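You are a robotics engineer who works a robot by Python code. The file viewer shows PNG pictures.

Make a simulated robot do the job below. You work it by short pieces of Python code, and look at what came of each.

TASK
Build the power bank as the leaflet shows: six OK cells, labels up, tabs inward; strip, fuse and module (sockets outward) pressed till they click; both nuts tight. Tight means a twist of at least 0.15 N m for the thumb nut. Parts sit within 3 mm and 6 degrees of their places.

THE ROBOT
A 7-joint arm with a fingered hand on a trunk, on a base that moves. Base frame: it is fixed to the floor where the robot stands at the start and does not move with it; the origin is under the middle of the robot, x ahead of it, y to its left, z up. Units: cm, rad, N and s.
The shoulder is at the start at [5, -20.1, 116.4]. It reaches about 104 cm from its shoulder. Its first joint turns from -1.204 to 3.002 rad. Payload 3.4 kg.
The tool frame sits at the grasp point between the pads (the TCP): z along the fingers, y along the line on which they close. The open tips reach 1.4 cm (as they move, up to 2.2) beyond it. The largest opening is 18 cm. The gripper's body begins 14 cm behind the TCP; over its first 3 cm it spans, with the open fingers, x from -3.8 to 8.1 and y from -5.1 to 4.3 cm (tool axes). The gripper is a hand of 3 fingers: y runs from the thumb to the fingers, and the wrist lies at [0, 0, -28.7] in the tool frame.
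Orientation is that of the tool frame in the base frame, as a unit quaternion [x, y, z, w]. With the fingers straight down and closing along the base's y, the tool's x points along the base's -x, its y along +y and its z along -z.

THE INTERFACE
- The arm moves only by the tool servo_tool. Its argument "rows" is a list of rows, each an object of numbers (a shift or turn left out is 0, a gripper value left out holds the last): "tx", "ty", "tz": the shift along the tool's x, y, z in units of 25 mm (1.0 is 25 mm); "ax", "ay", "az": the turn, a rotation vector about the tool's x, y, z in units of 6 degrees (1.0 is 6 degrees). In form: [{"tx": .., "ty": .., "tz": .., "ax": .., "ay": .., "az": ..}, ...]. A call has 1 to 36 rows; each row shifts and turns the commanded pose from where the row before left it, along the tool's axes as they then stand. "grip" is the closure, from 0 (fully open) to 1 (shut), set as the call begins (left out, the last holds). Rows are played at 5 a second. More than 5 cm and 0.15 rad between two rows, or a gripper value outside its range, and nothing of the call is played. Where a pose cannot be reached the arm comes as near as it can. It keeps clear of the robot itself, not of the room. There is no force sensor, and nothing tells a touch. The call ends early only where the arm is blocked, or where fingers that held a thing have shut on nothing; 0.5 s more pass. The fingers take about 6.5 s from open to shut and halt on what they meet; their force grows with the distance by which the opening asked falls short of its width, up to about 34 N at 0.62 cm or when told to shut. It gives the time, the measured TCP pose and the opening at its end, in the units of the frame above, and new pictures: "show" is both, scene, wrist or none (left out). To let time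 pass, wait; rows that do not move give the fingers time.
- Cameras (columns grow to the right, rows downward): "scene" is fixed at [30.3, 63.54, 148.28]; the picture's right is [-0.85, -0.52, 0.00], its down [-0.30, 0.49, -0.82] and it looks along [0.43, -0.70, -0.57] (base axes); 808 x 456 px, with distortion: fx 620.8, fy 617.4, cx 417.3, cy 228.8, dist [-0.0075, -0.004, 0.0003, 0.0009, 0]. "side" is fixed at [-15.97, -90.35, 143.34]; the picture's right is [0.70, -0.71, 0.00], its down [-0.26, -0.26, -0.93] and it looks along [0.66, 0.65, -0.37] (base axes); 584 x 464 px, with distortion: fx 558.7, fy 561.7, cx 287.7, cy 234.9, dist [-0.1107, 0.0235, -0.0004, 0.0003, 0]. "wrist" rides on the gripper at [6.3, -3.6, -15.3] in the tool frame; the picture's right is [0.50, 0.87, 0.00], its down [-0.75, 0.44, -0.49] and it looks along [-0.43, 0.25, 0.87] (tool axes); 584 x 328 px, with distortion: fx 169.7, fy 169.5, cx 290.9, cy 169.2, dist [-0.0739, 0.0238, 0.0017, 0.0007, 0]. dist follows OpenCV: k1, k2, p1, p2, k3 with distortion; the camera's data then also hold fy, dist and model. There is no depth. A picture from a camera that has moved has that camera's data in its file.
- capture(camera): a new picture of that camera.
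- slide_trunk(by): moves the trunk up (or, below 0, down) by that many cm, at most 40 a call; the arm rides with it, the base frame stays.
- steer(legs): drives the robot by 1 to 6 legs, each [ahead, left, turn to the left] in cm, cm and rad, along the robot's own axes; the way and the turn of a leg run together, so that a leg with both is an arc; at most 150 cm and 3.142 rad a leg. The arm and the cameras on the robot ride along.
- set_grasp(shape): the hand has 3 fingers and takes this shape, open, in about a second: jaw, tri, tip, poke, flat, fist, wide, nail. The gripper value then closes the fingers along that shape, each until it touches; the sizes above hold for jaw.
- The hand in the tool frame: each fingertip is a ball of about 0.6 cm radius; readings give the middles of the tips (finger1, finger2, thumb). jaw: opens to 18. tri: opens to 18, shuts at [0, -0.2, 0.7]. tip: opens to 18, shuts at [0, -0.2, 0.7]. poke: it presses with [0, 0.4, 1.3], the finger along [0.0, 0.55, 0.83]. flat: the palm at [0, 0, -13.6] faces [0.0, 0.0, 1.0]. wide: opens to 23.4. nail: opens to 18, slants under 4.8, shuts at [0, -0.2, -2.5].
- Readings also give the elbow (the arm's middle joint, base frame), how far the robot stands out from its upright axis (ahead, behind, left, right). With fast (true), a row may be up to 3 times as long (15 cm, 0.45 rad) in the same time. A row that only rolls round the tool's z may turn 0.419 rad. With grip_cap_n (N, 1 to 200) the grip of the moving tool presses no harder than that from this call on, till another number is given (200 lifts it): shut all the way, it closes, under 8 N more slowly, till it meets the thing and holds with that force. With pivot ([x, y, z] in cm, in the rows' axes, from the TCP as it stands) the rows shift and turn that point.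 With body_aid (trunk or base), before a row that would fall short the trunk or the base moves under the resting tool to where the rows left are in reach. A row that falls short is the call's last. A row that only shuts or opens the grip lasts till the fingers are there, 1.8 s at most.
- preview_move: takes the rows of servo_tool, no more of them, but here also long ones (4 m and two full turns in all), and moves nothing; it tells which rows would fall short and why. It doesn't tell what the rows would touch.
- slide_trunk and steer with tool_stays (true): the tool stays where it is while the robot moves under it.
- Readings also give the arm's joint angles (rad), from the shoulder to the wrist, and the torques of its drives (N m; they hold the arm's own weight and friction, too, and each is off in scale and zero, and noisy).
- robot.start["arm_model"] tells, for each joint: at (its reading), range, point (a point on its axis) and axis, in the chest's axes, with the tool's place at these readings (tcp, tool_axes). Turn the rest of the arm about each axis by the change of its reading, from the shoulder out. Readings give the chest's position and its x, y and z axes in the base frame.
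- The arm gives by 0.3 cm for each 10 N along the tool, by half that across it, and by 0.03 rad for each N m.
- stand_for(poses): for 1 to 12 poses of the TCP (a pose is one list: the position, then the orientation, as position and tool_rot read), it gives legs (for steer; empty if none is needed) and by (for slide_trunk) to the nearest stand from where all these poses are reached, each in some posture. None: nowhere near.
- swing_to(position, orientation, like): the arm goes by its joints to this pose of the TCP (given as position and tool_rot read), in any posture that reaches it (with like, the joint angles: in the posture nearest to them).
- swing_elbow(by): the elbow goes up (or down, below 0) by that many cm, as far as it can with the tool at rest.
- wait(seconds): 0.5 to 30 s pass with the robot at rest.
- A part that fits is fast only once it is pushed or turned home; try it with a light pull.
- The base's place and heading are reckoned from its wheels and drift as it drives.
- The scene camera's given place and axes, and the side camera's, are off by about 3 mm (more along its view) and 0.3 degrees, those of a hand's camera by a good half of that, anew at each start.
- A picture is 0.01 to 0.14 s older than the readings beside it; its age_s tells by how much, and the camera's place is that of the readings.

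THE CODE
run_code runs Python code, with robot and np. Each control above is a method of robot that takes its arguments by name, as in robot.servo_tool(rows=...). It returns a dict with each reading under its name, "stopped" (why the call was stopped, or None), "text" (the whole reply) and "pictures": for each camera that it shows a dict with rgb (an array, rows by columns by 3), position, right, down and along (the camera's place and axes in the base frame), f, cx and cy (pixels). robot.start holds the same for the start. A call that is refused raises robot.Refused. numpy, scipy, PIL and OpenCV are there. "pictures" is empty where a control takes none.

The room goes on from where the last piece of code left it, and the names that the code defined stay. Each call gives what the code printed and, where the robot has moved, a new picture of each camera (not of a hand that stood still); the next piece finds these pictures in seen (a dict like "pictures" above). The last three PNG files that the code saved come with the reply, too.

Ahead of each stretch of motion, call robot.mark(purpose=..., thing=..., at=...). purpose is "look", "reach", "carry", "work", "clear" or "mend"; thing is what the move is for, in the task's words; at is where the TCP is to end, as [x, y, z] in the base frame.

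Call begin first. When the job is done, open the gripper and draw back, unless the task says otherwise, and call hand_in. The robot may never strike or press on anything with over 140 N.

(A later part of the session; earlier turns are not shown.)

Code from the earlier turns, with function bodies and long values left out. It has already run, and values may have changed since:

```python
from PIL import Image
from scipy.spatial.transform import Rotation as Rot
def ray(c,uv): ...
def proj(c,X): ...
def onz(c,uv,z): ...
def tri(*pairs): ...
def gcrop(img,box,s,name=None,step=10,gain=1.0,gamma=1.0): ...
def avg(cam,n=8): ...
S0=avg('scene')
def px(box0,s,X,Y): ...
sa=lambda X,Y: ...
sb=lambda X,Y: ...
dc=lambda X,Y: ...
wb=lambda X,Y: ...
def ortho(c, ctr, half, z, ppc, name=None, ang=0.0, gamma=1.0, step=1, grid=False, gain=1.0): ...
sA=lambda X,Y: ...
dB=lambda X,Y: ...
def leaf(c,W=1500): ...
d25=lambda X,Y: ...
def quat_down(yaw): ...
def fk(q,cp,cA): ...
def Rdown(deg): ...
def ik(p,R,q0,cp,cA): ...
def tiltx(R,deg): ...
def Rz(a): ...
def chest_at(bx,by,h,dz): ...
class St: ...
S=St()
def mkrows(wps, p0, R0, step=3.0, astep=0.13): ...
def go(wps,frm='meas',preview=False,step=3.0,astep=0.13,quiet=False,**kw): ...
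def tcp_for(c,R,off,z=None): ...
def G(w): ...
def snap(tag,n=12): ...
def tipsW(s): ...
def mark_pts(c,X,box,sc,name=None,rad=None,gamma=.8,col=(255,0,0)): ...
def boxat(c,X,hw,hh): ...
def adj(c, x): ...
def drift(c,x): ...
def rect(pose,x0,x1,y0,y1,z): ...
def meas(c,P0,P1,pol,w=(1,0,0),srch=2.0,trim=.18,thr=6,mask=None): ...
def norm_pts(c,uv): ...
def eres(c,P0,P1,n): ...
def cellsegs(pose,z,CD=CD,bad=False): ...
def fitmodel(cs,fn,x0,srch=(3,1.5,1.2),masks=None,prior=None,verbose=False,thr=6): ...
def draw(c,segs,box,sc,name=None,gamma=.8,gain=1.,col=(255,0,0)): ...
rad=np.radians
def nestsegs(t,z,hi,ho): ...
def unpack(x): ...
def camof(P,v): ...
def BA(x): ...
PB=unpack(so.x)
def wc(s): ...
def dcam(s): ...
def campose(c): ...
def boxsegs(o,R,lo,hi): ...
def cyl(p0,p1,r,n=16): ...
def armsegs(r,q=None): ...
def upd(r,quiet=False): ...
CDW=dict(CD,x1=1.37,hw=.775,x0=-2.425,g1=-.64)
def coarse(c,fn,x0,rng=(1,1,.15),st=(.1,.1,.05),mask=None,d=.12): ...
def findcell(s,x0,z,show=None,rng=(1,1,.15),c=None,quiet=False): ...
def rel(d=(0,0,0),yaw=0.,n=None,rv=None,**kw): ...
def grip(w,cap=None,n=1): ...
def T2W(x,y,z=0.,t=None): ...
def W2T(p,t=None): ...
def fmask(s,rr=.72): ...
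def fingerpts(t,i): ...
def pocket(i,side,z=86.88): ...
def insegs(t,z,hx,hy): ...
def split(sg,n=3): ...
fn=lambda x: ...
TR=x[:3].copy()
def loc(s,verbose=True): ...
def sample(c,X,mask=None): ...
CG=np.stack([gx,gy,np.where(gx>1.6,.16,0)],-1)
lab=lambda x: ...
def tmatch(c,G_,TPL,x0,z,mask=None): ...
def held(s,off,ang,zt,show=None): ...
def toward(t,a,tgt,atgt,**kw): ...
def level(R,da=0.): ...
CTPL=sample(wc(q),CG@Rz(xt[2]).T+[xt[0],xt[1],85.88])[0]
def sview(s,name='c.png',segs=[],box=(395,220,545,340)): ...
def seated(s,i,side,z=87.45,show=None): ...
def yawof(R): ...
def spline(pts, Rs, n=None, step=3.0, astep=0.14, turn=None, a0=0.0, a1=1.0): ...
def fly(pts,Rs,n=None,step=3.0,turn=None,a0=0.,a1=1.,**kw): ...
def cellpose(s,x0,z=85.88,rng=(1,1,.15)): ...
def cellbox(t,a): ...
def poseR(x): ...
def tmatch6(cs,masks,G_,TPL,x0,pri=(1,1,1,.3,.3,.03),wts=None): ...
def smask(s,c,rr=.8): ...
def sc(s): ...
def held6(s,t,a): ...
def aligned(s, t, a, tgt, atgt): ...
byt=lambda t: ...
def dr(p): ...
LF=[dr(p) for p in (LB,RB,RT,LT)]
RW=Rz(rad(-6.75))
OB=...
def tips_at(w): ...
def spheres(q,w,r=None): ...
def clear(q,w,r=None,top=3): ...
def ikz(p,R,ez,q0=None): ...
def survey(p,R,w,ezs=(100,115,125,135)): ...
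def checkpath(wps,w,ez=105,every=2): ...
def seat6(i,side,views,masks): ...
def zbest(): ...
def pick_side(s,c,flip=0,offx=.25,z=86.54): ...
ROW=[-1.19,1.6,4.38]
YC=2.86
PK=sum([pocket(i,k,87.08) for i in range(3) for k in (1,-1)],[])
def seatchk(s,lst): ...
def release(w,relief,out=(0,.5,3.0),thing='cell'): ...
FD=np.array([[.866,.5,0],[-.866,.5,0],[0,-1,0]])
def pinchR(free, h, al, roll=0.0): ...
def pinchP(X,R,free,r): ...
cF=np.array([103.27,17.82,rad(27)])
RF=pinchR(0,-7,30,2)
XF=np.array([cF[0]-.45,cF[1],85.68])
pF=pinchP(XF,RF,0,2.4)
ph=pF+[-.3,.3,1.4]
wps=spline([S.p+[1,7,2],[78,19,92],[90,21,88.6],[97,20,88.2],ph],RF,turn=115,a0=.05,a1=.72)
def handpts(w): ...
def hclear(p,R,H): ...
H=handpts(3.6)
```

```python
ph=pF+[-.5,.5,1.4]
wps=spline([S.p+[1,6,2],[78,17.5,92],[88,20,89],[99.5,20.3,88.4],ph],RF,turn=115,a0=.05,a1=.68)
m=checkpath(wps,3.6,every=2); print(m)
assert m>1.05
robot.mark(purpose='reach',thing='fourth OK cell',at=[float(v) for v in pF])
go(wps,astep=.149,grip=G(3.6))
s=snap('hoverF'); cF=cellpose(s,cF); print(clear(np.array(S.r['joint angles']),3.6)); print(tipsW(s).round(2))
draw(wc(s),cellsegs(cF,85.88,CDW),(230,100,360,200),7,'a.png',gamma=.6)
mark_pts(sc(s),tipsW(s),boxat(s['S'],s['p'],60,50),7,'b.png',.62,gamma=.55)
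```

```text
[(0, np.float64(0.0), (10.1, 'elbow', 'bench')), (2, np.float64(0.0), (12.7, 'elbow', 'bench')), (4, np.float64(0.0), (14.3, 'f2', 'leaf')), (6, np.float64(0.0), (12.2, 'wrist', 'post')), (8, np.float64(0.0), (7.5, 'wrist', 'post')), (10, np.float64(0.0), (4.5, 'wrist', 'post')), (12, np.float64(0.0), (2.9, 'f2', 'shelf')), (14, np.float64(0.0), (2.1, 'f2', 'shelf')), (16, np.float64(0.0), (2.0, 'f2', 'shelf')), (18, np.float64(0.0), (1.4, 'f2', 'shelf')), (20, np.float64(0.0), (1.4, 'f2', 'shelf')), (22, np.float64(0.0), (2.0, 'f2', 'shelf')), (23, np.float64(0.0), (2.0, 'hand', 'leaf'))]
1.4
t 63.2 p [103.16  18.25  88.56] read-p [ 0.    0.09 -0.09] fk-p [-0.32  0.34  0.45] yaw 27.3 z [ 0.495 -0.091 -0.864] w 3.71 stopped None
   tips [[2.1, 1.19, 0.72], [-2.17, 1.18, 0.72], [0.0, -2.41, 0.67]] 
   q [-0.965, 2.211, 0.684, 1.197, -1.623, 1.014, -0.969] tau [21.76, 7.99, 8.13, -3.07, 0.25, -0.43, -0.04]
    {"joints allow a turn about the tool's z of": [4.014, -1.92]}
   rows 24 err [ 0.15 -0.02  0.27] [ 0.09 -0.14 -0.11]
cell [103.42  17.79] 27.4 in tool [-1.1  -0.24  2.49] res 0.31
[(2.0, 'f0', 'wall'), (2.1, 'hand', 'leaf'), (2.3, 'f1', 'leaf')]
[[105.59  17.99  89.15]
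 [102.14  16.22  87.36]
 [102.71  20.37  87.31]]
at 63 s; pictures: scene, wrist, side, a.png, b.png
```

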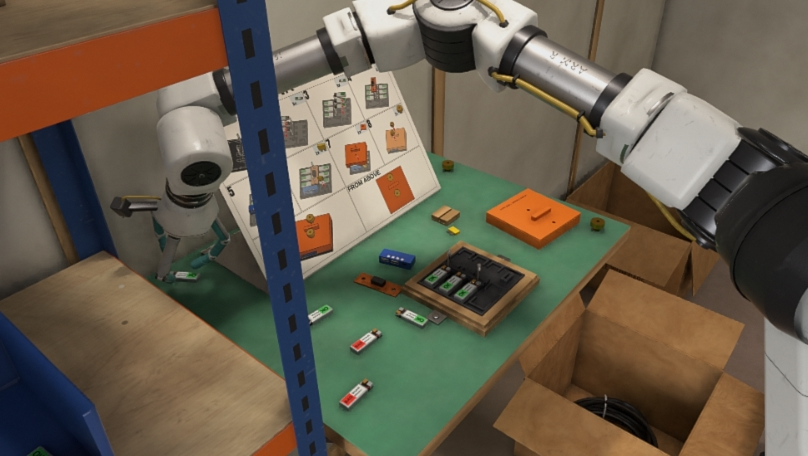

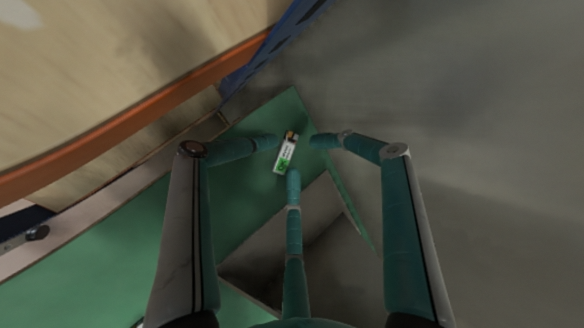

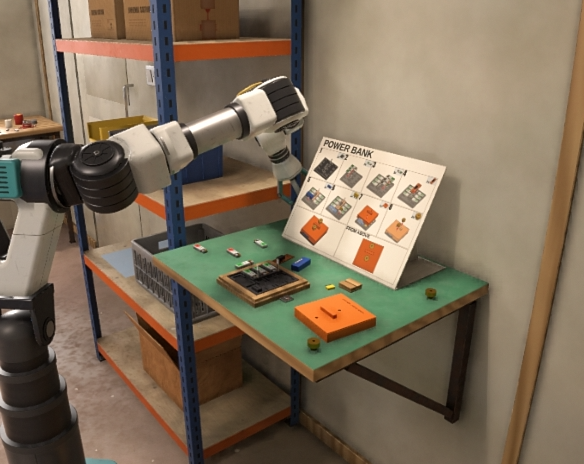

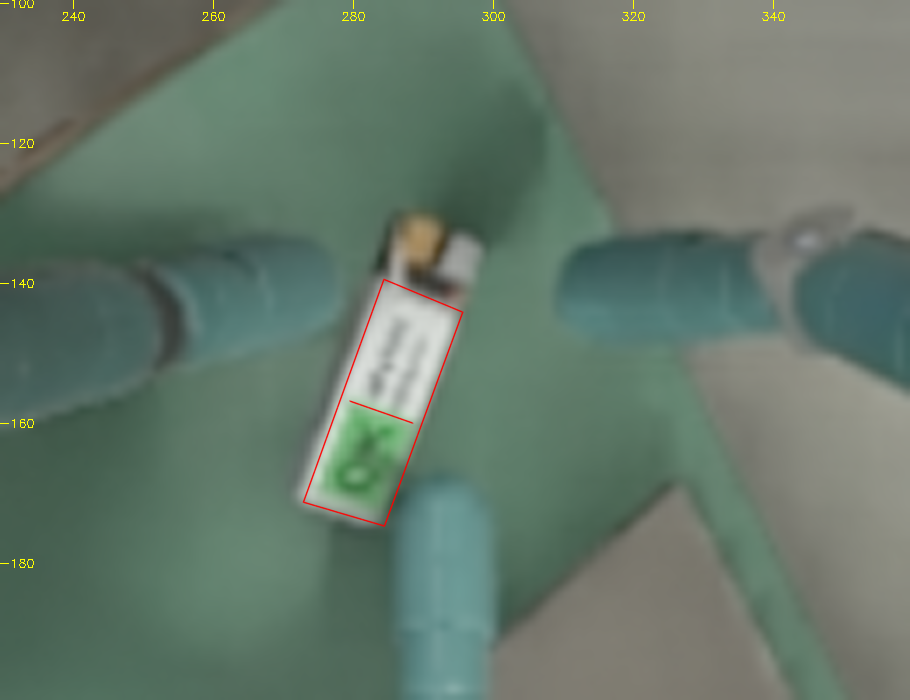

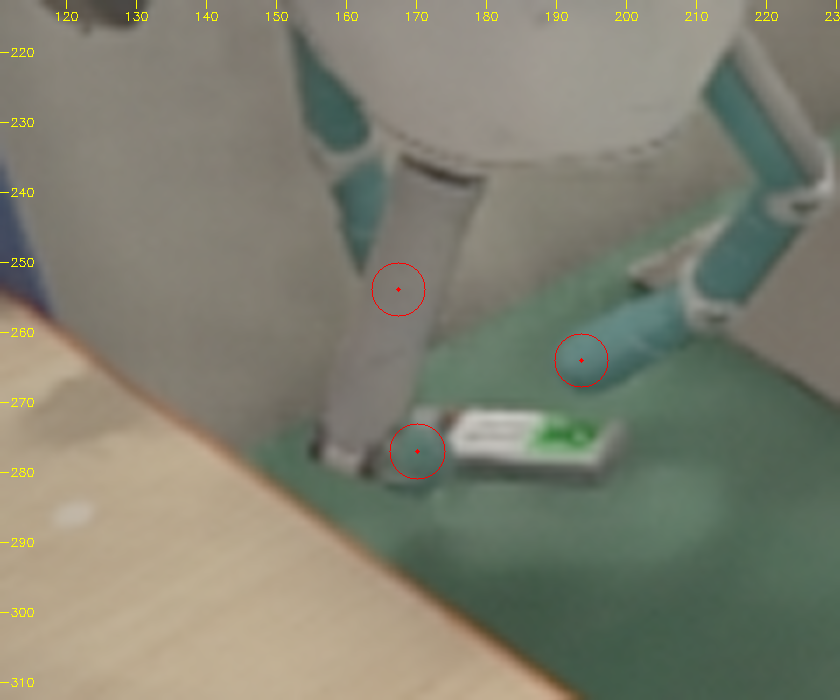

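```python
def pc(s,free): 
    T=tipsW(s); return (T.sum(0)-T[free])/2
X=np.array([*(cF[:2]-.55*np.array([np.cos(cF[2]),np.sin(cF[2])])),85.66])+[0,.1,0]
d=X-pc(s,0); d[2]+=S.p[2]-zbest(); print(d)
go([(S.p+d*[1,1,.45],None),(S.p+d,None,.35)])
s=snap('atF'); cF=cellpose(s,cF); print(tipsW(s).round(2),((tipsW(s)[:,:2]-cF[:2])@Rz(cF[2])[:2,:2]).round(2)); print(clear(np.array(S.r['joint angles']),3.6))
draw(wc(s),cellsegs(cF,85.88,CDW),(230,100,360,200),7,'a.png',gamma=.6)
mark_pts(sc(s),tipsW(s),boxat(s['S'],s['p'],60,50),7,'b.png',.62,gamma=.55)
```

```text
[ 0.50878423 -0.66138034 -1.62813593]
t 64.3 p [103.57  17.6   87.06] read-p [-0.09  0.25 -0.  ] fk-p [-0.31  0.48  0.45] yaw 27.3 z [ 0.496 -0.088 -0.864] w 3.71 stopped None
   tips [[2.1, 1.19, 0.72], [-2.17, 1.18, 0.72], [0.0, -2.41, 0.67]] 
   q [-0.965, 2.229, 0.614, 1.183, -1.583, 0.951, -0.972] tau [19.77, 6.83, 6.35, -2.22, 0.32, 0.04, -0.03]
    {"joints allow a turn about the tool's z of": [4.014, -1.92]}
   rows 4 err [-0.1   0.    0.13] [ 0.17 -0.1  -0.03]
cell [103.32  17.82] 26.8 in tool [-0.61 -0.61  0.88] res 0.25
[[106.    17.33  87.65]
 [102.56  15.56  85.86]
 [103.12  19.72  85.82]] [[ 2.17 -1.65]
 [-1.7  -1.67]
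 [ 0.68  1.79]]
[(1.5, 'f0', 'wall'), (1.6, 'hand', 'leaf'), (2.4, 'f1', 'leaf')]
at 64 s; pictures: scene, wrist, side, a.png, b.png
```

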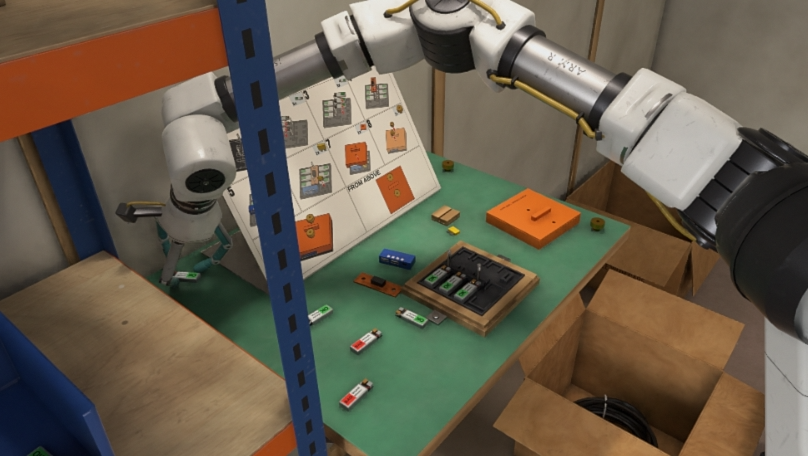

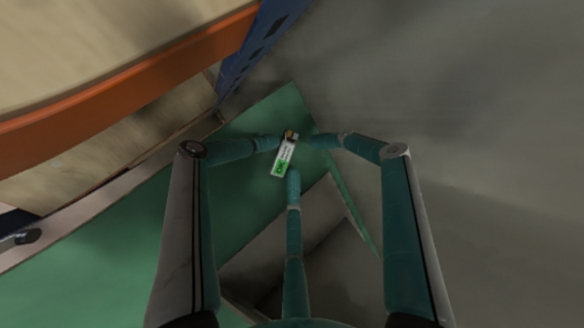

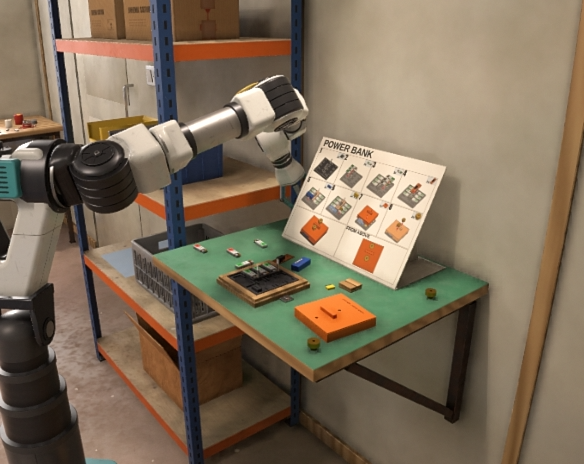

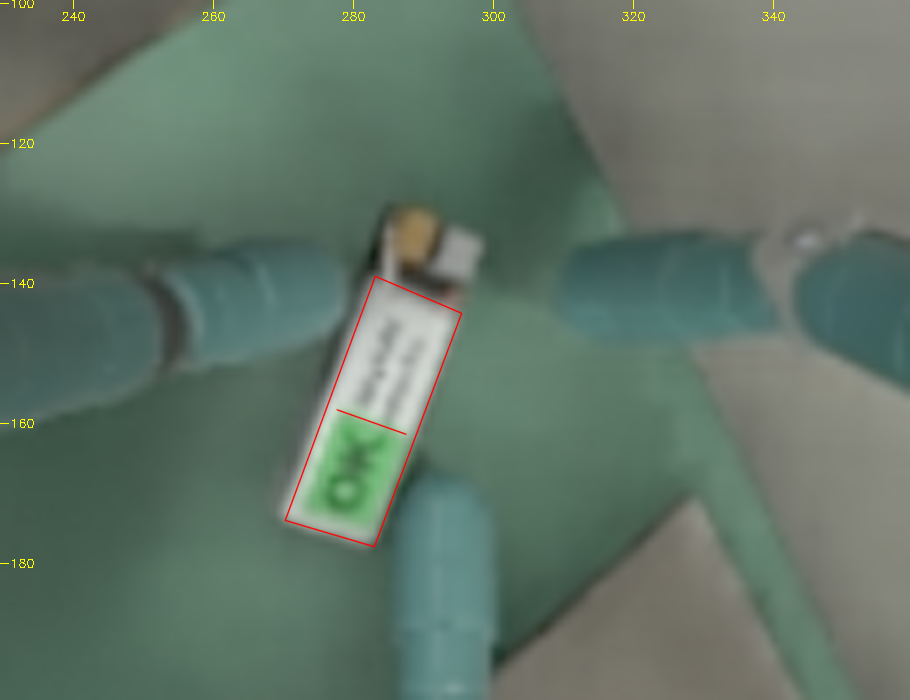

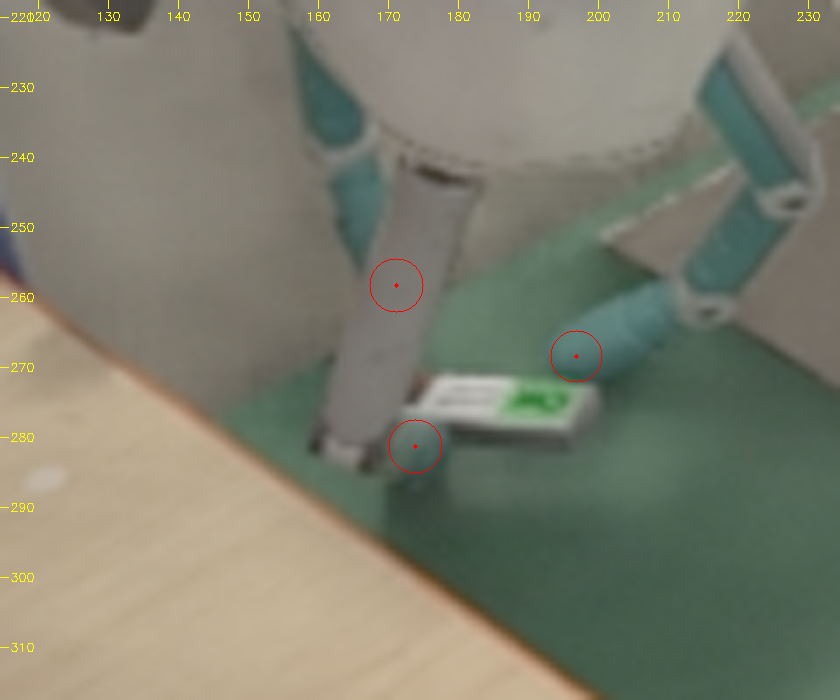

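```python
go([(S.p+[-.4,.05,-.2],None,.16)]+[(S.p+[-.4,.05,-.2],None)]*5,grip=G(1.1),grip_cap_n=8)
s=snap('gripF'); cF2=cellpose(s,cF-[0,0,.25],rng=(.8,.8,.45)); print(tipsW(s).round(2),((tipsW(s)[:,:2]-cF2[:2])@Rz(cF2[2])[:2,:2]).round(2))
draw(wc(s),cellsegs(cF2,85.88,CDW),(230,100,360,200),7,'a.png',gamma=.6)
mark_pts(sc(s),tipsW(s),boxat(s['S'],s['p'],60,50),7,'b.png',.62,gamma=.55)
```

```text
t 66.2 p [103.03  17.66  86.71] read-p [0.2  0.   0.04] fk-p [-0.17  0.12  0.25] yaw 27.3 z [ 0.495 -0.089 -0.864] w 1.73 stopped None
   tips [[0.36, 0.28, 0.31], [-1.08, 0.9, 0.67], [-0.01, -1.35, 0.67]] 
   q [-0.962, 2.225, 0.607, 1.199, -1.593, 0.948, -0.956] tau [20.04, 6.72, 6.45, -2.32, 0.41, 0.12, -0.03]
    {"joints allow a turn about the tool's z of": [3.84, -1.92]}
   rows 8 err [-0.14  0.01 -0.15] [-0.08  0.05  0.06]
cell [103.09  17.6 ] 9.6 in tool [-0.32 -0.16  0.75] res 0.31
[[103.57  17.53  86.67]
 [102.78  16.34  85.93]
 [102.92  18.82  85.75]] [[ 0.45 -0.15]
 [-0.52 -1.2 ]
 [ 0.03  1.22]]
at 66 s; pictures: scene, wrist, side, a.png, b.png
```

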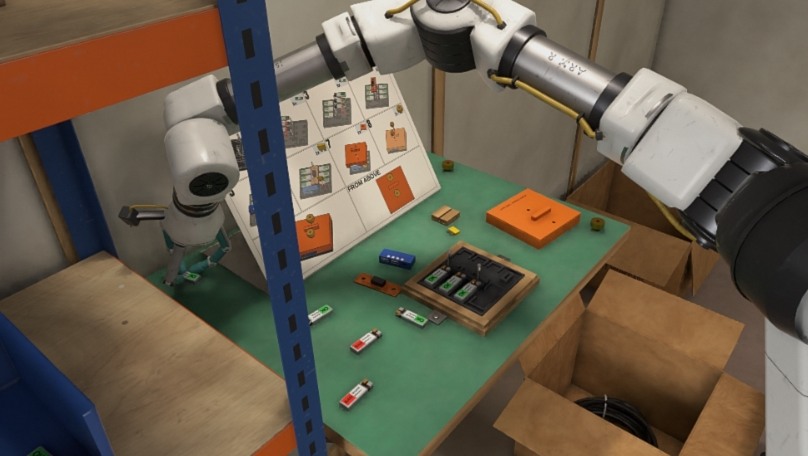

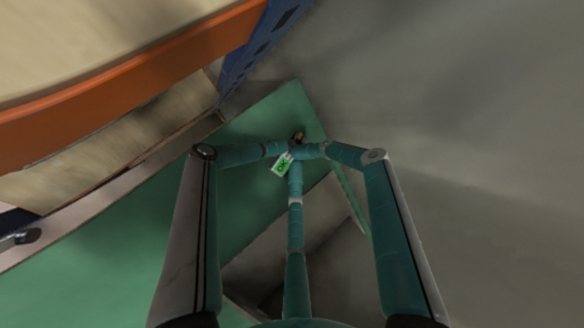

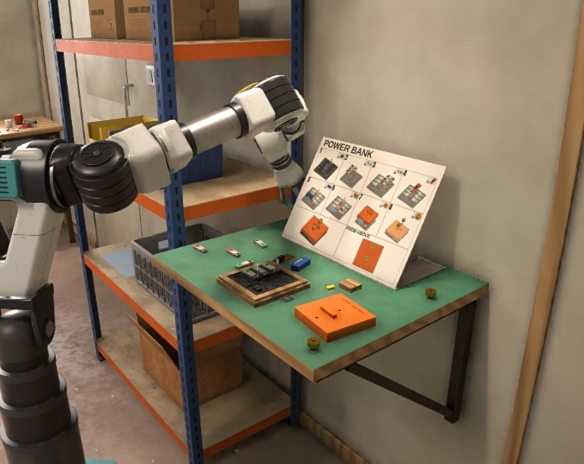

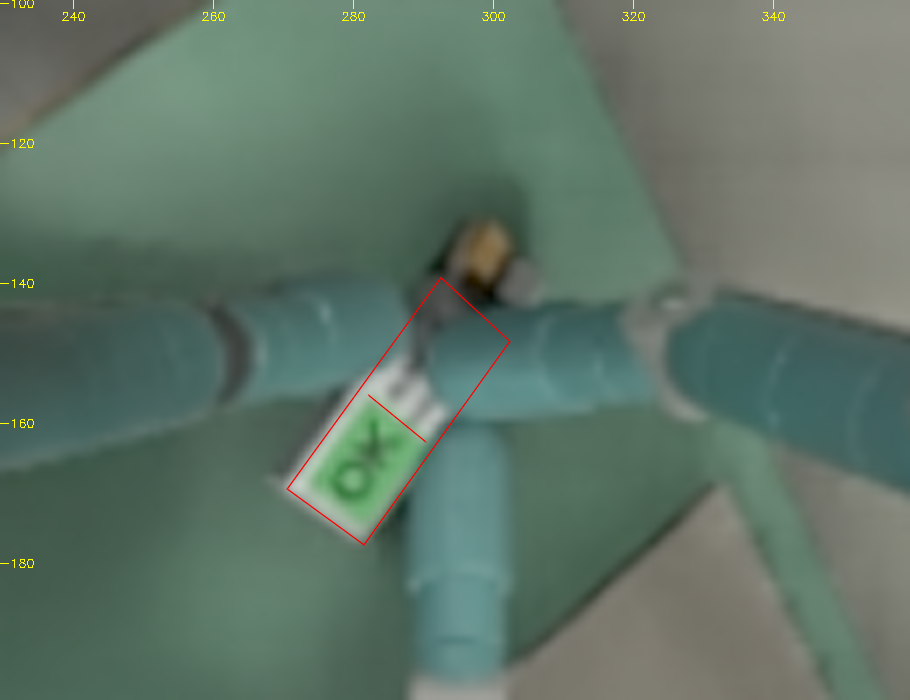

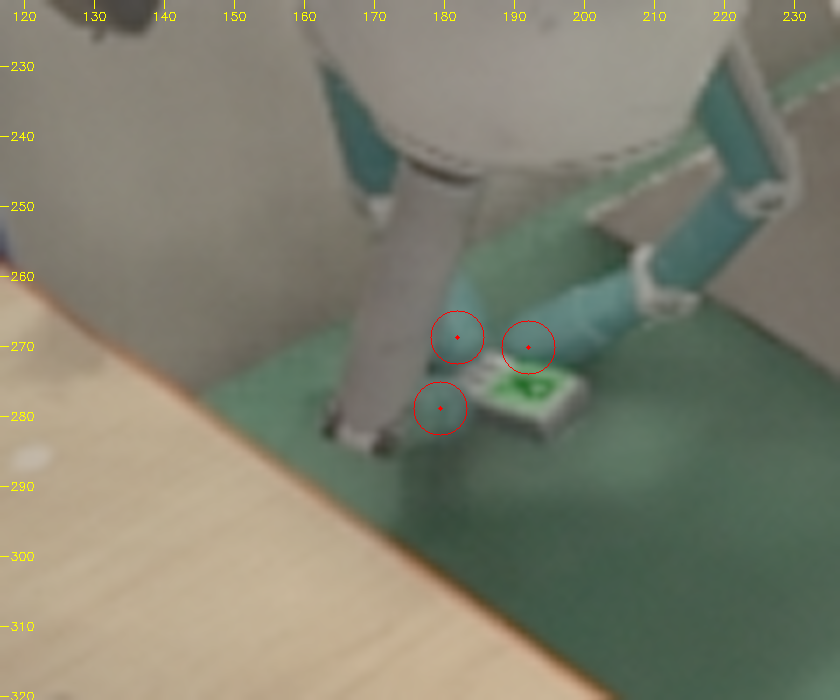

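```python
z=S.p[2]+.1; pe=np.array([89,20.0,z])
wps=spline([[100.3,19.7,z],[96,20.1,z],pe],S.R,step=1.4)
print([round(hclear(w[0],w[1],handpts(1.8)),1) for w in wps])
survey(tcp_for((89,20),Rdown(10),(.2,-.46),86.5),Rdown(10),3.8,(110,))
robot.mark(purpose='carry',thing='fourth OK cell',at=[float(v) for v in pe])
go(wps)
s=snap('dragF'); cF3=cellpose(s,[89.05,19.95,cF2[2]],rng=(1,1,.45)); print(tipsW(s).round(2),((tipsW(s)[:,:2]-cF3[:2])@Rz(cF3[2])[:2,:2]).round(2))
draw(wc(s),cellsegs(cF3,85.88,CDW),(230,100,360,200),7,'a.png',gamma=.6)
```

```text
[np.float64(1.7), np.float64(2.1), np.float64(2.2), np.float64(1.9), np.float64(1.7), np.float64(1.6), np.float64(1.5), np.float64(1.7), np.float64(1.9), np.float64(2.1), np.float64(2.3), np.float64(2.4), np.float64(2.5), np.float64(2.6)]
   [-1.15  2.07  1.04  1.22 -1.34  1.39 -0.93] 0.01 [ 67.  -8. 121.] [(2.4, 'f2', 'shelf'), (2.6, 'f1', 'leaf'), (3.5, 'f0', 'leaf')]
t 69.4 p [89.15 20.07 86.85] read-p [ 0.21  0.08 -0.18] fk-p [-0.24  0.21  0.31] yaw 27.4 z [ 0.496 -0.09  -0.864] w 1.79 stopped None
   tips [[0.7, 0.36, 0.51], [-1.28, 0.85, 0.77], [0.0, -1.4, 0.74]] 
   q [-0.771, 2.21, 0.527, 1.696, -1.794, 1.077, -0.508] tau [18.51, 8.96, 8.17, -1.56, 0.41, -0.11, 0.02]
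    {"joints allow a turn about the tool's z of": [3.491, -2.443]}
   rows 14 err [0.15 0.07 0.05] [-0.09 -0.05  0.02]
cell [89.17 19.97] 4.5 in tool [-0.43 -0.18  0.86] res 0.21
[[90.08 19.99 86.81]
 [88.77 18.69 85.89]
 [89.06 21.27 85.82]] [[ 0.91 -0.05]
 [-0.49 -1.24]
 [-0.    1.3 ]]
at 69 s; pictures: scene, wrist, side, a.png
```

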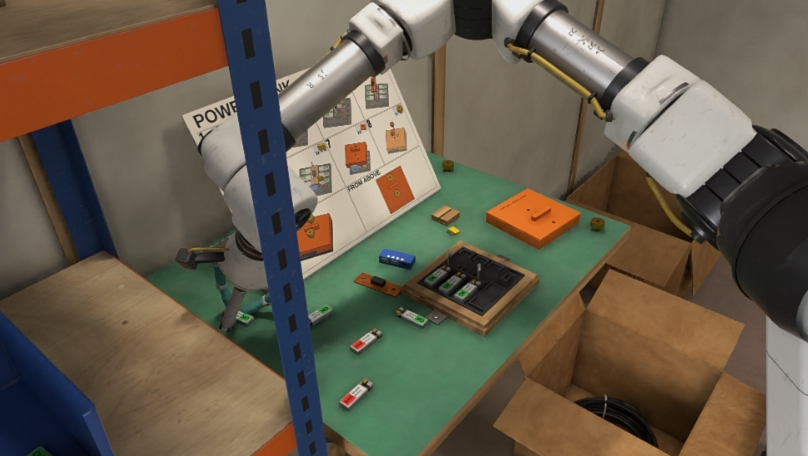

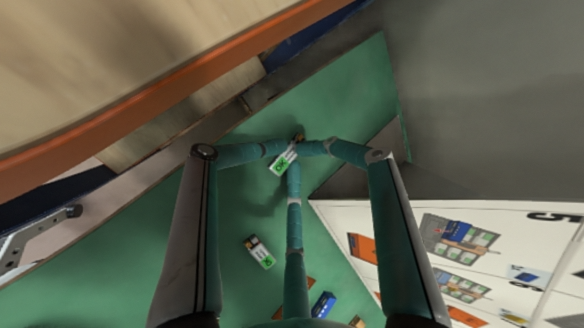

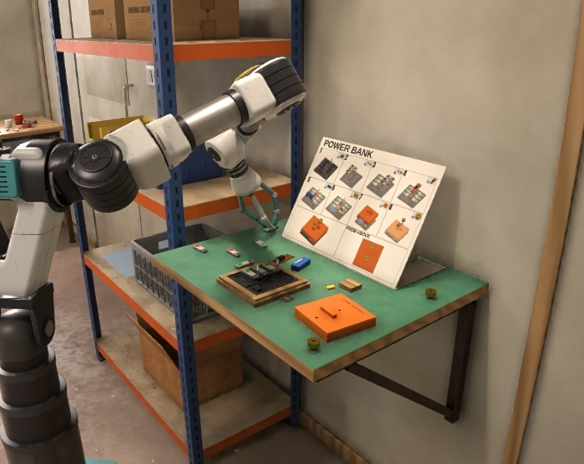

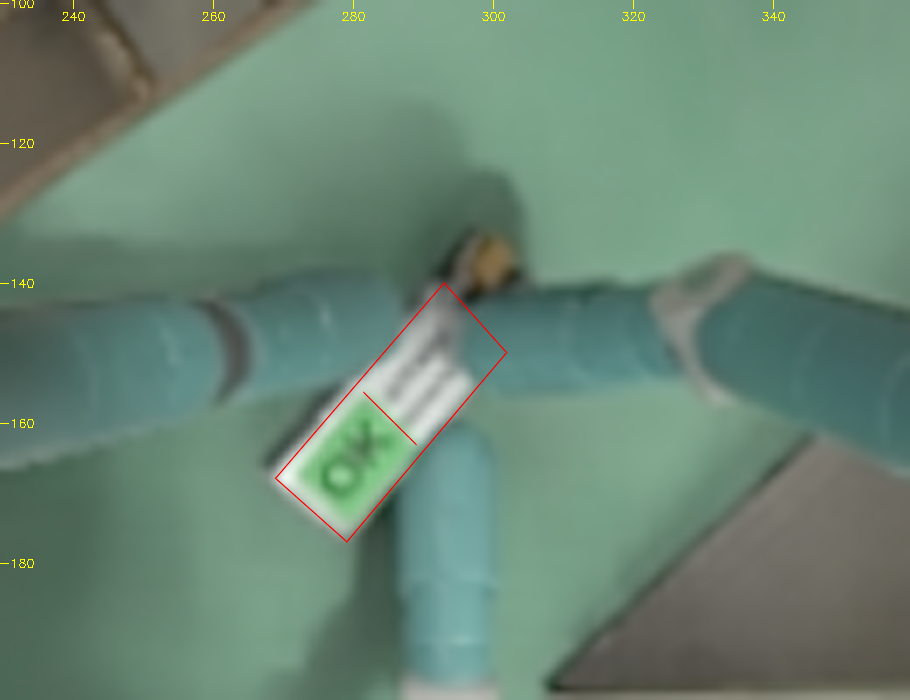

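```python
Xc=np.array([*cF3[:2],85.88]); oc=s['R'].T@(Xc-s['p']); Rc=s['R'].T@Rz(cF3[2])
Rp=Rz(TR[2]+np.pi/2)@Rc.T; pp=T2W(ROW[1],-YC-.2,88.4)-Rp@oc
print(pp,yawof(Rp),Rp[:,2]); survey(pp,Rp,1.5,(90,100,120))
wps=spline([S.p+[-1,0,2.5],[80,16,93],[72,-2,95],pp+[1,-1,5],pp],Rp,a0=.3,a1=.95)+[(pp+[0,.2,-1],Rp)]
go(wps,preview=True,astep=.149)
for q0 in ([-.3,2.2,-.3,2.,-1.,.5,-2.8],[-.6,1.8,.5,2.,-1.3,.8,-2.8]):
    for ez in (120,135,148):
        q,e=ikz(pp,Rp,ez,np.array(q0)); print(q.round(2),round(e,2),fk(q,S.r['chest position'],S.r['chest axes'])[2][3].round(0))
```

```text
[64.39542953 -7.64752833 89.37483885] 106.11336629675017 [ 0.18564264  0.4687314  -0.86361315]
   [-0.48  0.55  1.41  2.1  -1.68  1.99 -3.  ] 0.0 [ 33. -26.  90.] [(-5.8, 'elbow', 'bench'), (-3.3, 'upper', 'bench'), (2.7, 'fore', 'bench')]
   [-0.9   0.61  1.41  2.1  -1.48  1.6  -3.  ] 0.0 [ 28. -32. 100.] [(4.2, 'elbow', 'bench'), (6.7, 'upper', 'bench'), (10.3, 'fore', 'bench')]
   [-1.15  0.64  1.42  2.1  -1.37  1.39 -3.03] 0.01 [ 27. -35. 107.] [(11.0, 'elbow', 'bench'), (11.8, 'hand', 'bench'), (13.5, 'upper', 'bench')]
20 every row is in reach
fingertips at the last pose, as now bent (base frame): [[64.8, -6.6, 88.3], [65.7, -8.2, 87.4], [63.3, -7.3, 87.3]]
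[ 1.53  2.48 -1.69  2.12 -1.13  1.01 -3.17] 0.0 [ 27. -36. 120.]
[ 0.95  2.49 -1.67  2.19 -0.6   0.6  -3.63] 0.0 [ 31. -31. 135.]
[ 0.38  2.57 -1.6   2.39  0.48  0.46 -4.65] 0.01 [ 40. -21. 146.]
[-1.15  0.64  1.42  2.1  -1.37  1.39 -3.03] 0.01 [ 27. -35. 107.]
[-1.15  0.64  1.42  2.1  -1.37  1.39 -3.03] 0.02 [ 27. -35. 107.]
[-1.15  0.64  1.42  2.1  -1.37  1.39 -3.03] 0.04 [ 27. -35. 107.]
at 69 s; pictures: scene, wrist, side
```

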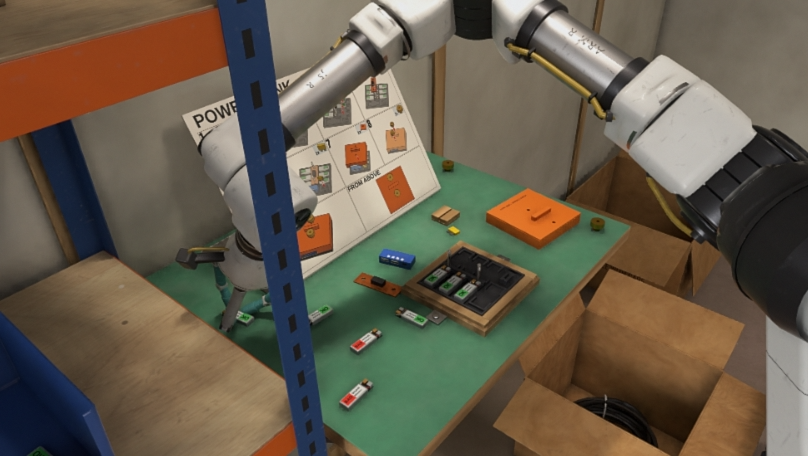

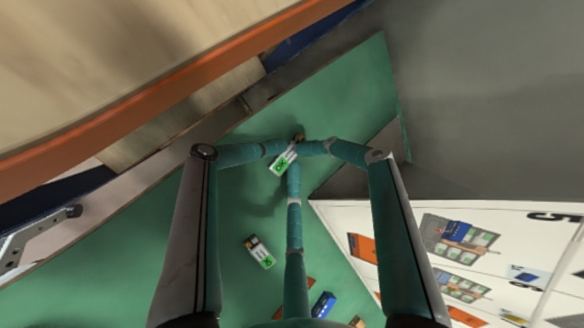

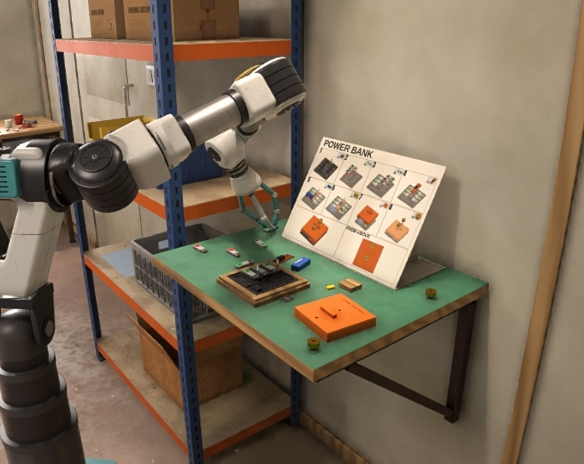

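```python
robot.mark(purpose='carry',thing='fourth OK cell',at=[float(v) for v in pp+[0,.2,-1]])
go(wps[:-1],astep=.149); print(S.r['elbow'])
s=loc(snap('hoverR2',16))
def heldT(s,oc,Rc,show='a.png'):
    g=s['p']+s['R']@oc; Rg=s['R']@Rc
    x=findcell(s,[g[0],g[1],rad(yawof(Rg))],g[2],None,rng=(.5,.5,.25),quiet=True); x,e=tmatch(wc(s),CG,CTPL,x,g[2],fmask(s))
    if show: draw(wc(s),cellsegs(x,g[2],CDW)+PK,boxat(wc(s),g,55,50),8,show,gamma=.65)
    t=W2T([x[0],x[1],g[2]]); a=(np.degrees(x[2]-TR[2])+180)%360-180
    print('  in tool',(s['R'].T@(np.r_[x[:2],g[2]]-s['p'])).round(2),'in tray',t.round(2),round(a,1),'res',round(e,2)); return t,a
t,a=heldT(s,oc,Rc); x6=held6(s,t,a); seatchk(s,[(0,1),(1,1),(2,1)]); sview(s,segs=cellbox(t,a))
draw(dcam(s),[],(235,235,315,305),10,'b.png',gamma=.6)
```

```text
t 72.6 p [72.38 -0.38 94.55] read-p [0.04 0.02 0.  ] fk-p [-0.44  0.23  0.45] yaw 68.2 z [ 0.436  0.26  -0.861] w 1.12 stopped stopped in row 13: the held thing left the tool; the commanded pose is now the measured one
   tips [[1.0, 0.6, 0.72], [-0.98, 0.64, 0.64], [0.0, -1.18, 0.69]] 
   q [-0.552, 0.881, 1.269, 2.279, -1.857, 1.74, -1.969] tau [0.43, 13.98, 6.54, 2.02, 0.41, -0.48, -0.01]
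    {"joints allow a turn about the tool's z of": [5.061, -1.047], 'stopped in row 13': 'the held thing left the tool; the commanded pose is now the measured one'}
   rows 19 err [7.98 7.27 5.17] [  0.3   -0.04 -37.9 ]
[41.68, -29.73, 98.16]
nest off [ 0.1    0.13   0.001 -0.033] tcp in tray [ 8.49  4.94 94.58]
  in tool [-0.26  0.03  1.01] in tray [ 8.87  5.01 93.61] 64.9 res 0.54
  two views: tray [ 9.19  4.94 92.91] yaw 70.2 pitch,roll [-3.1  0.5] in tool [-0.54  0.14  1.72] 0.42
0 1 [-1.26  2.86 87.54] [-1.3  2.3 -5.4] 0.47
1 1 [ 1.59  2.8  87.47] [ 0.1  2.6 -4.1] 0.32
2 1 [ 4.29  2.99 87.63] [-1.   1.4 -3.1] 0.3
at 73 s; pictures: scene, wrist, side, a.png, c.png, b.png
```

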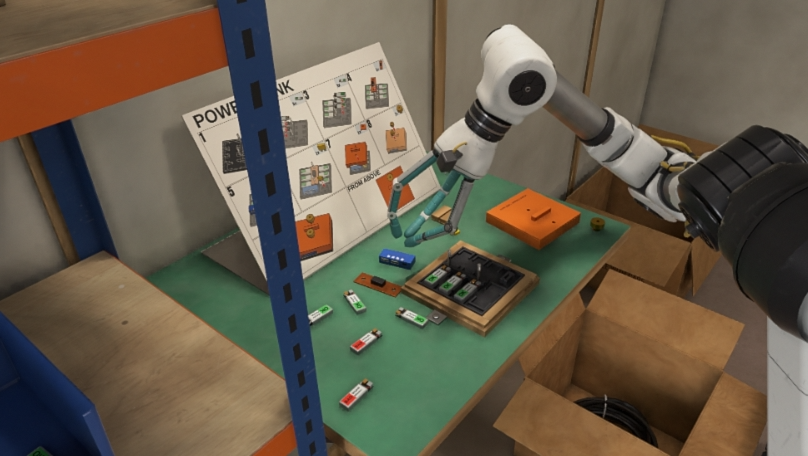

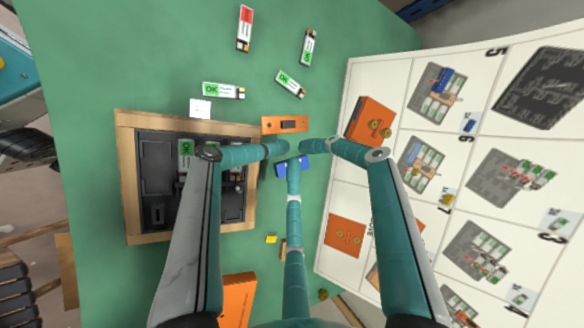

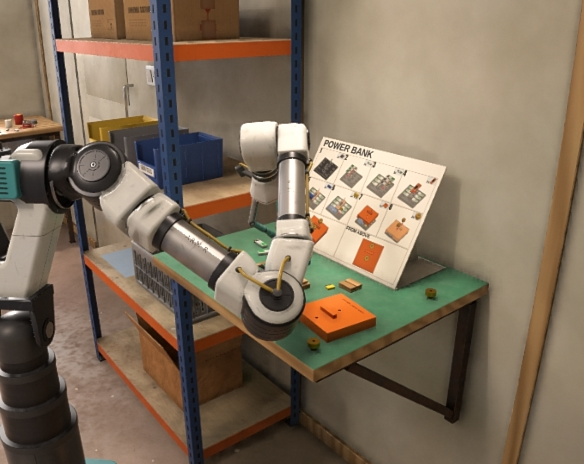

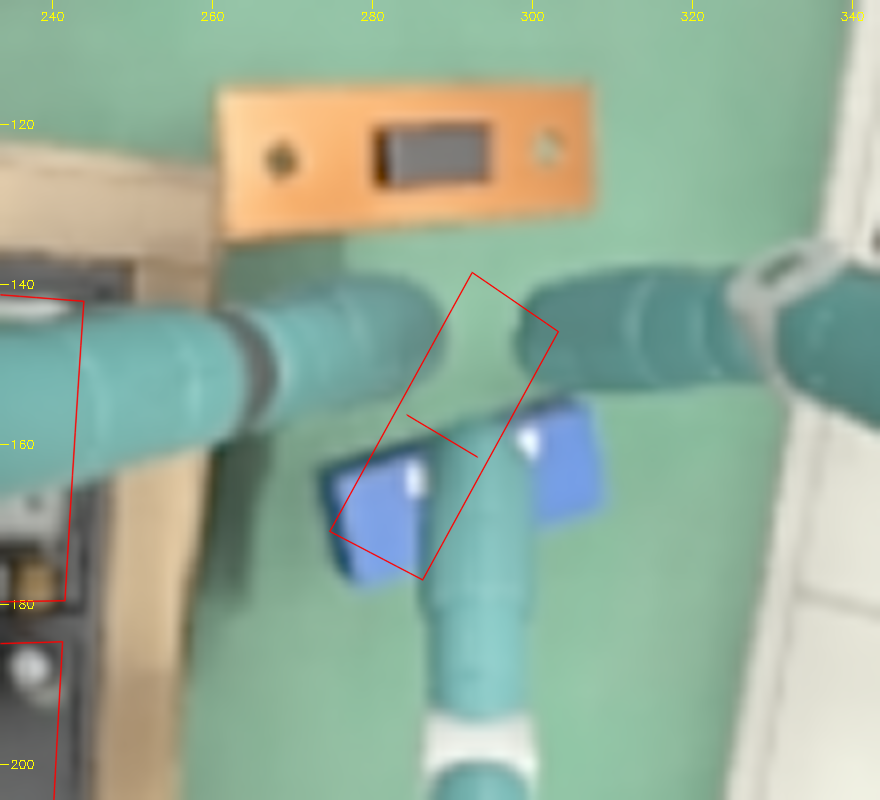

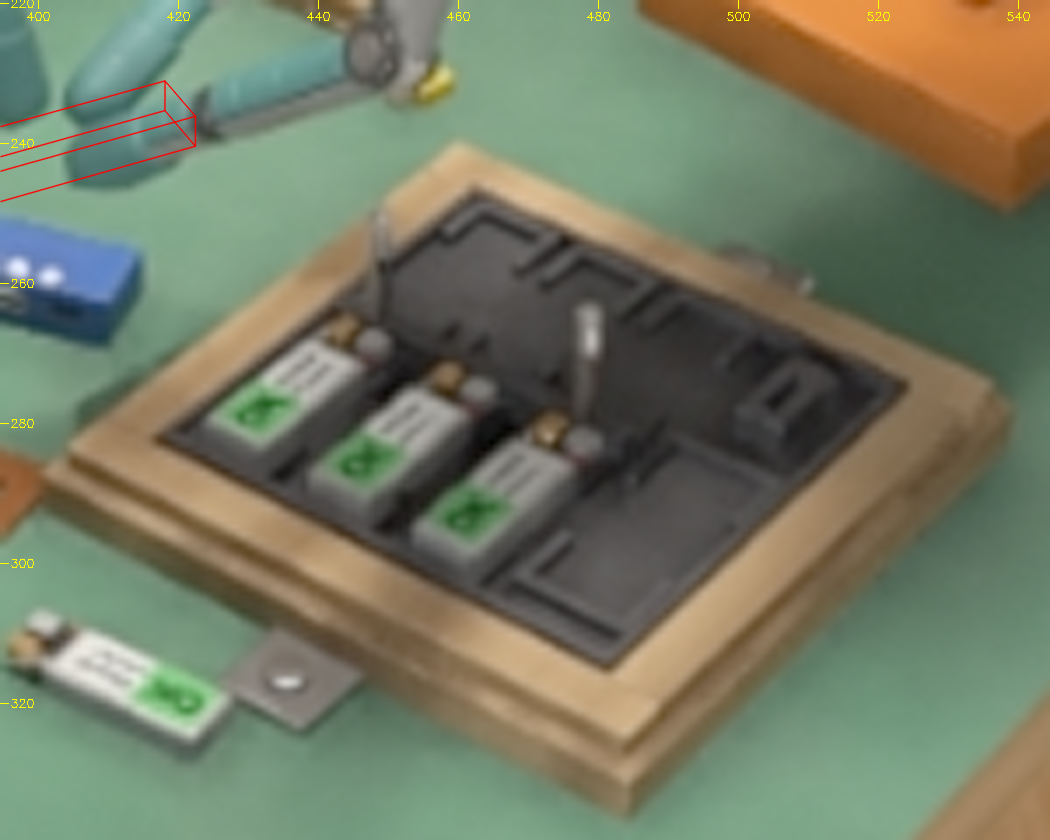

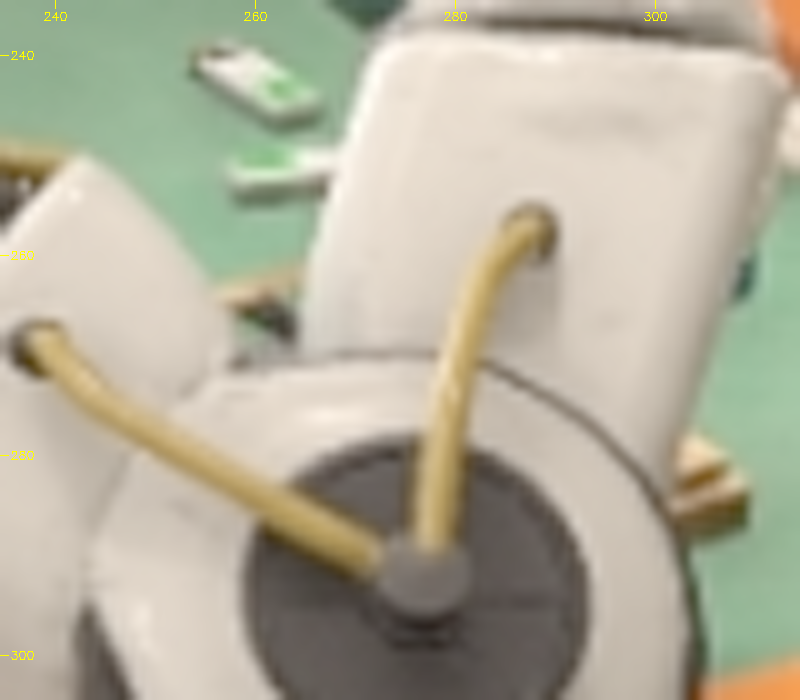

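```python
g=onz(sc(s),(356,301),85.88); print(g)
cF=cellpose(s,[g[0],g[1],rad(-31)],rng=(1,1,.3)); cD=cellpose(s,PB['cells']['D']); cC=cellpose(s,PB['cells']['C'])
a=ortho(sc(s),(75,2),(8,12),85.3,30,grid=True,step=2); b=ortho(sc(S0),(75,2),(8,12),85.3,30,grid=True,step=2); Image.fromarray(np.hstack([a,b])).save('a.png')
R=Rdown(np.degrees(cD[2])); p=tcp_for(cD,R,(0.25,-.46),87.8)
wps=spline([p+[-1,-3,4.5],p],R,a1=.85,step=2.2); assert checkpath(wps,3.8)>1.5
robot.mark(purpose='reach',thing='fourth OK cell',at=[float(p[0]),float(p[1]),86.5])
go(wps,astep=.149,grip=G(3.8))
s=snap('hoverD'); cD=cellpose(s,cD)
```

```text
[75.99544513  8.33388509 85.88      ]
cell [76.45  8.25] -29.8 in tool [ 5.09 -3.13 11.59] res 0.27
cell [79.25 13.77] 78.2 in tool [10.68 -3.43 14.24] res 0.25
cell [67.2   6.62] -3.3 in tool [  0.6  -10.07   7.13] res 0.26
[(0, np.float64(0.0), (9.1, 'elbow', 'bench')), (2, np.float64(0.0), (9.2, 'elbow', 'bench')), (4, np.float64(0.0), (9.2, 'elbow', 'bench')), (6, np.float64(0.0), (7.1, 'f0', 'leaf')), (8, np.float64(0.0), (5.4, 'f0', 'leaf')), (9, np.float64(0.0), (5.0, 'f0', 'leaf'))]
t 75.0 p [79.73 13.42 87.76] read-p [-0.01  0.15 -0.  ] fk-p [-0.41  0.17  0.33] yaw 78.1 z [-0.004 -0.005 -1.   ] w 3.81 stopped None
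   tips [[2.22, 1.27, 0.72], [-2.23, 1.26, 0.73], [0.03, -2.53, 0.71]] 
   q [-0.735, 1.861, 0.675, 1.646, -1.395, 1.384, -1.95] tau [16.07, 11.76, 9.73, -0.05, 0.63, -0.25, -0.02]
    {"joints allow a turn about the tool's z of": [4.887, -1.047]}
   rows 10 err [ 0.08 -0.01 -0.04] [-0.27  0.21 -0.05]
cell [79.3 13.9] 77.1 in tool [ 0.38 -0.52  1.88] res 0.22
at 75 s; pictures: scene, wrist, side, a.png
```

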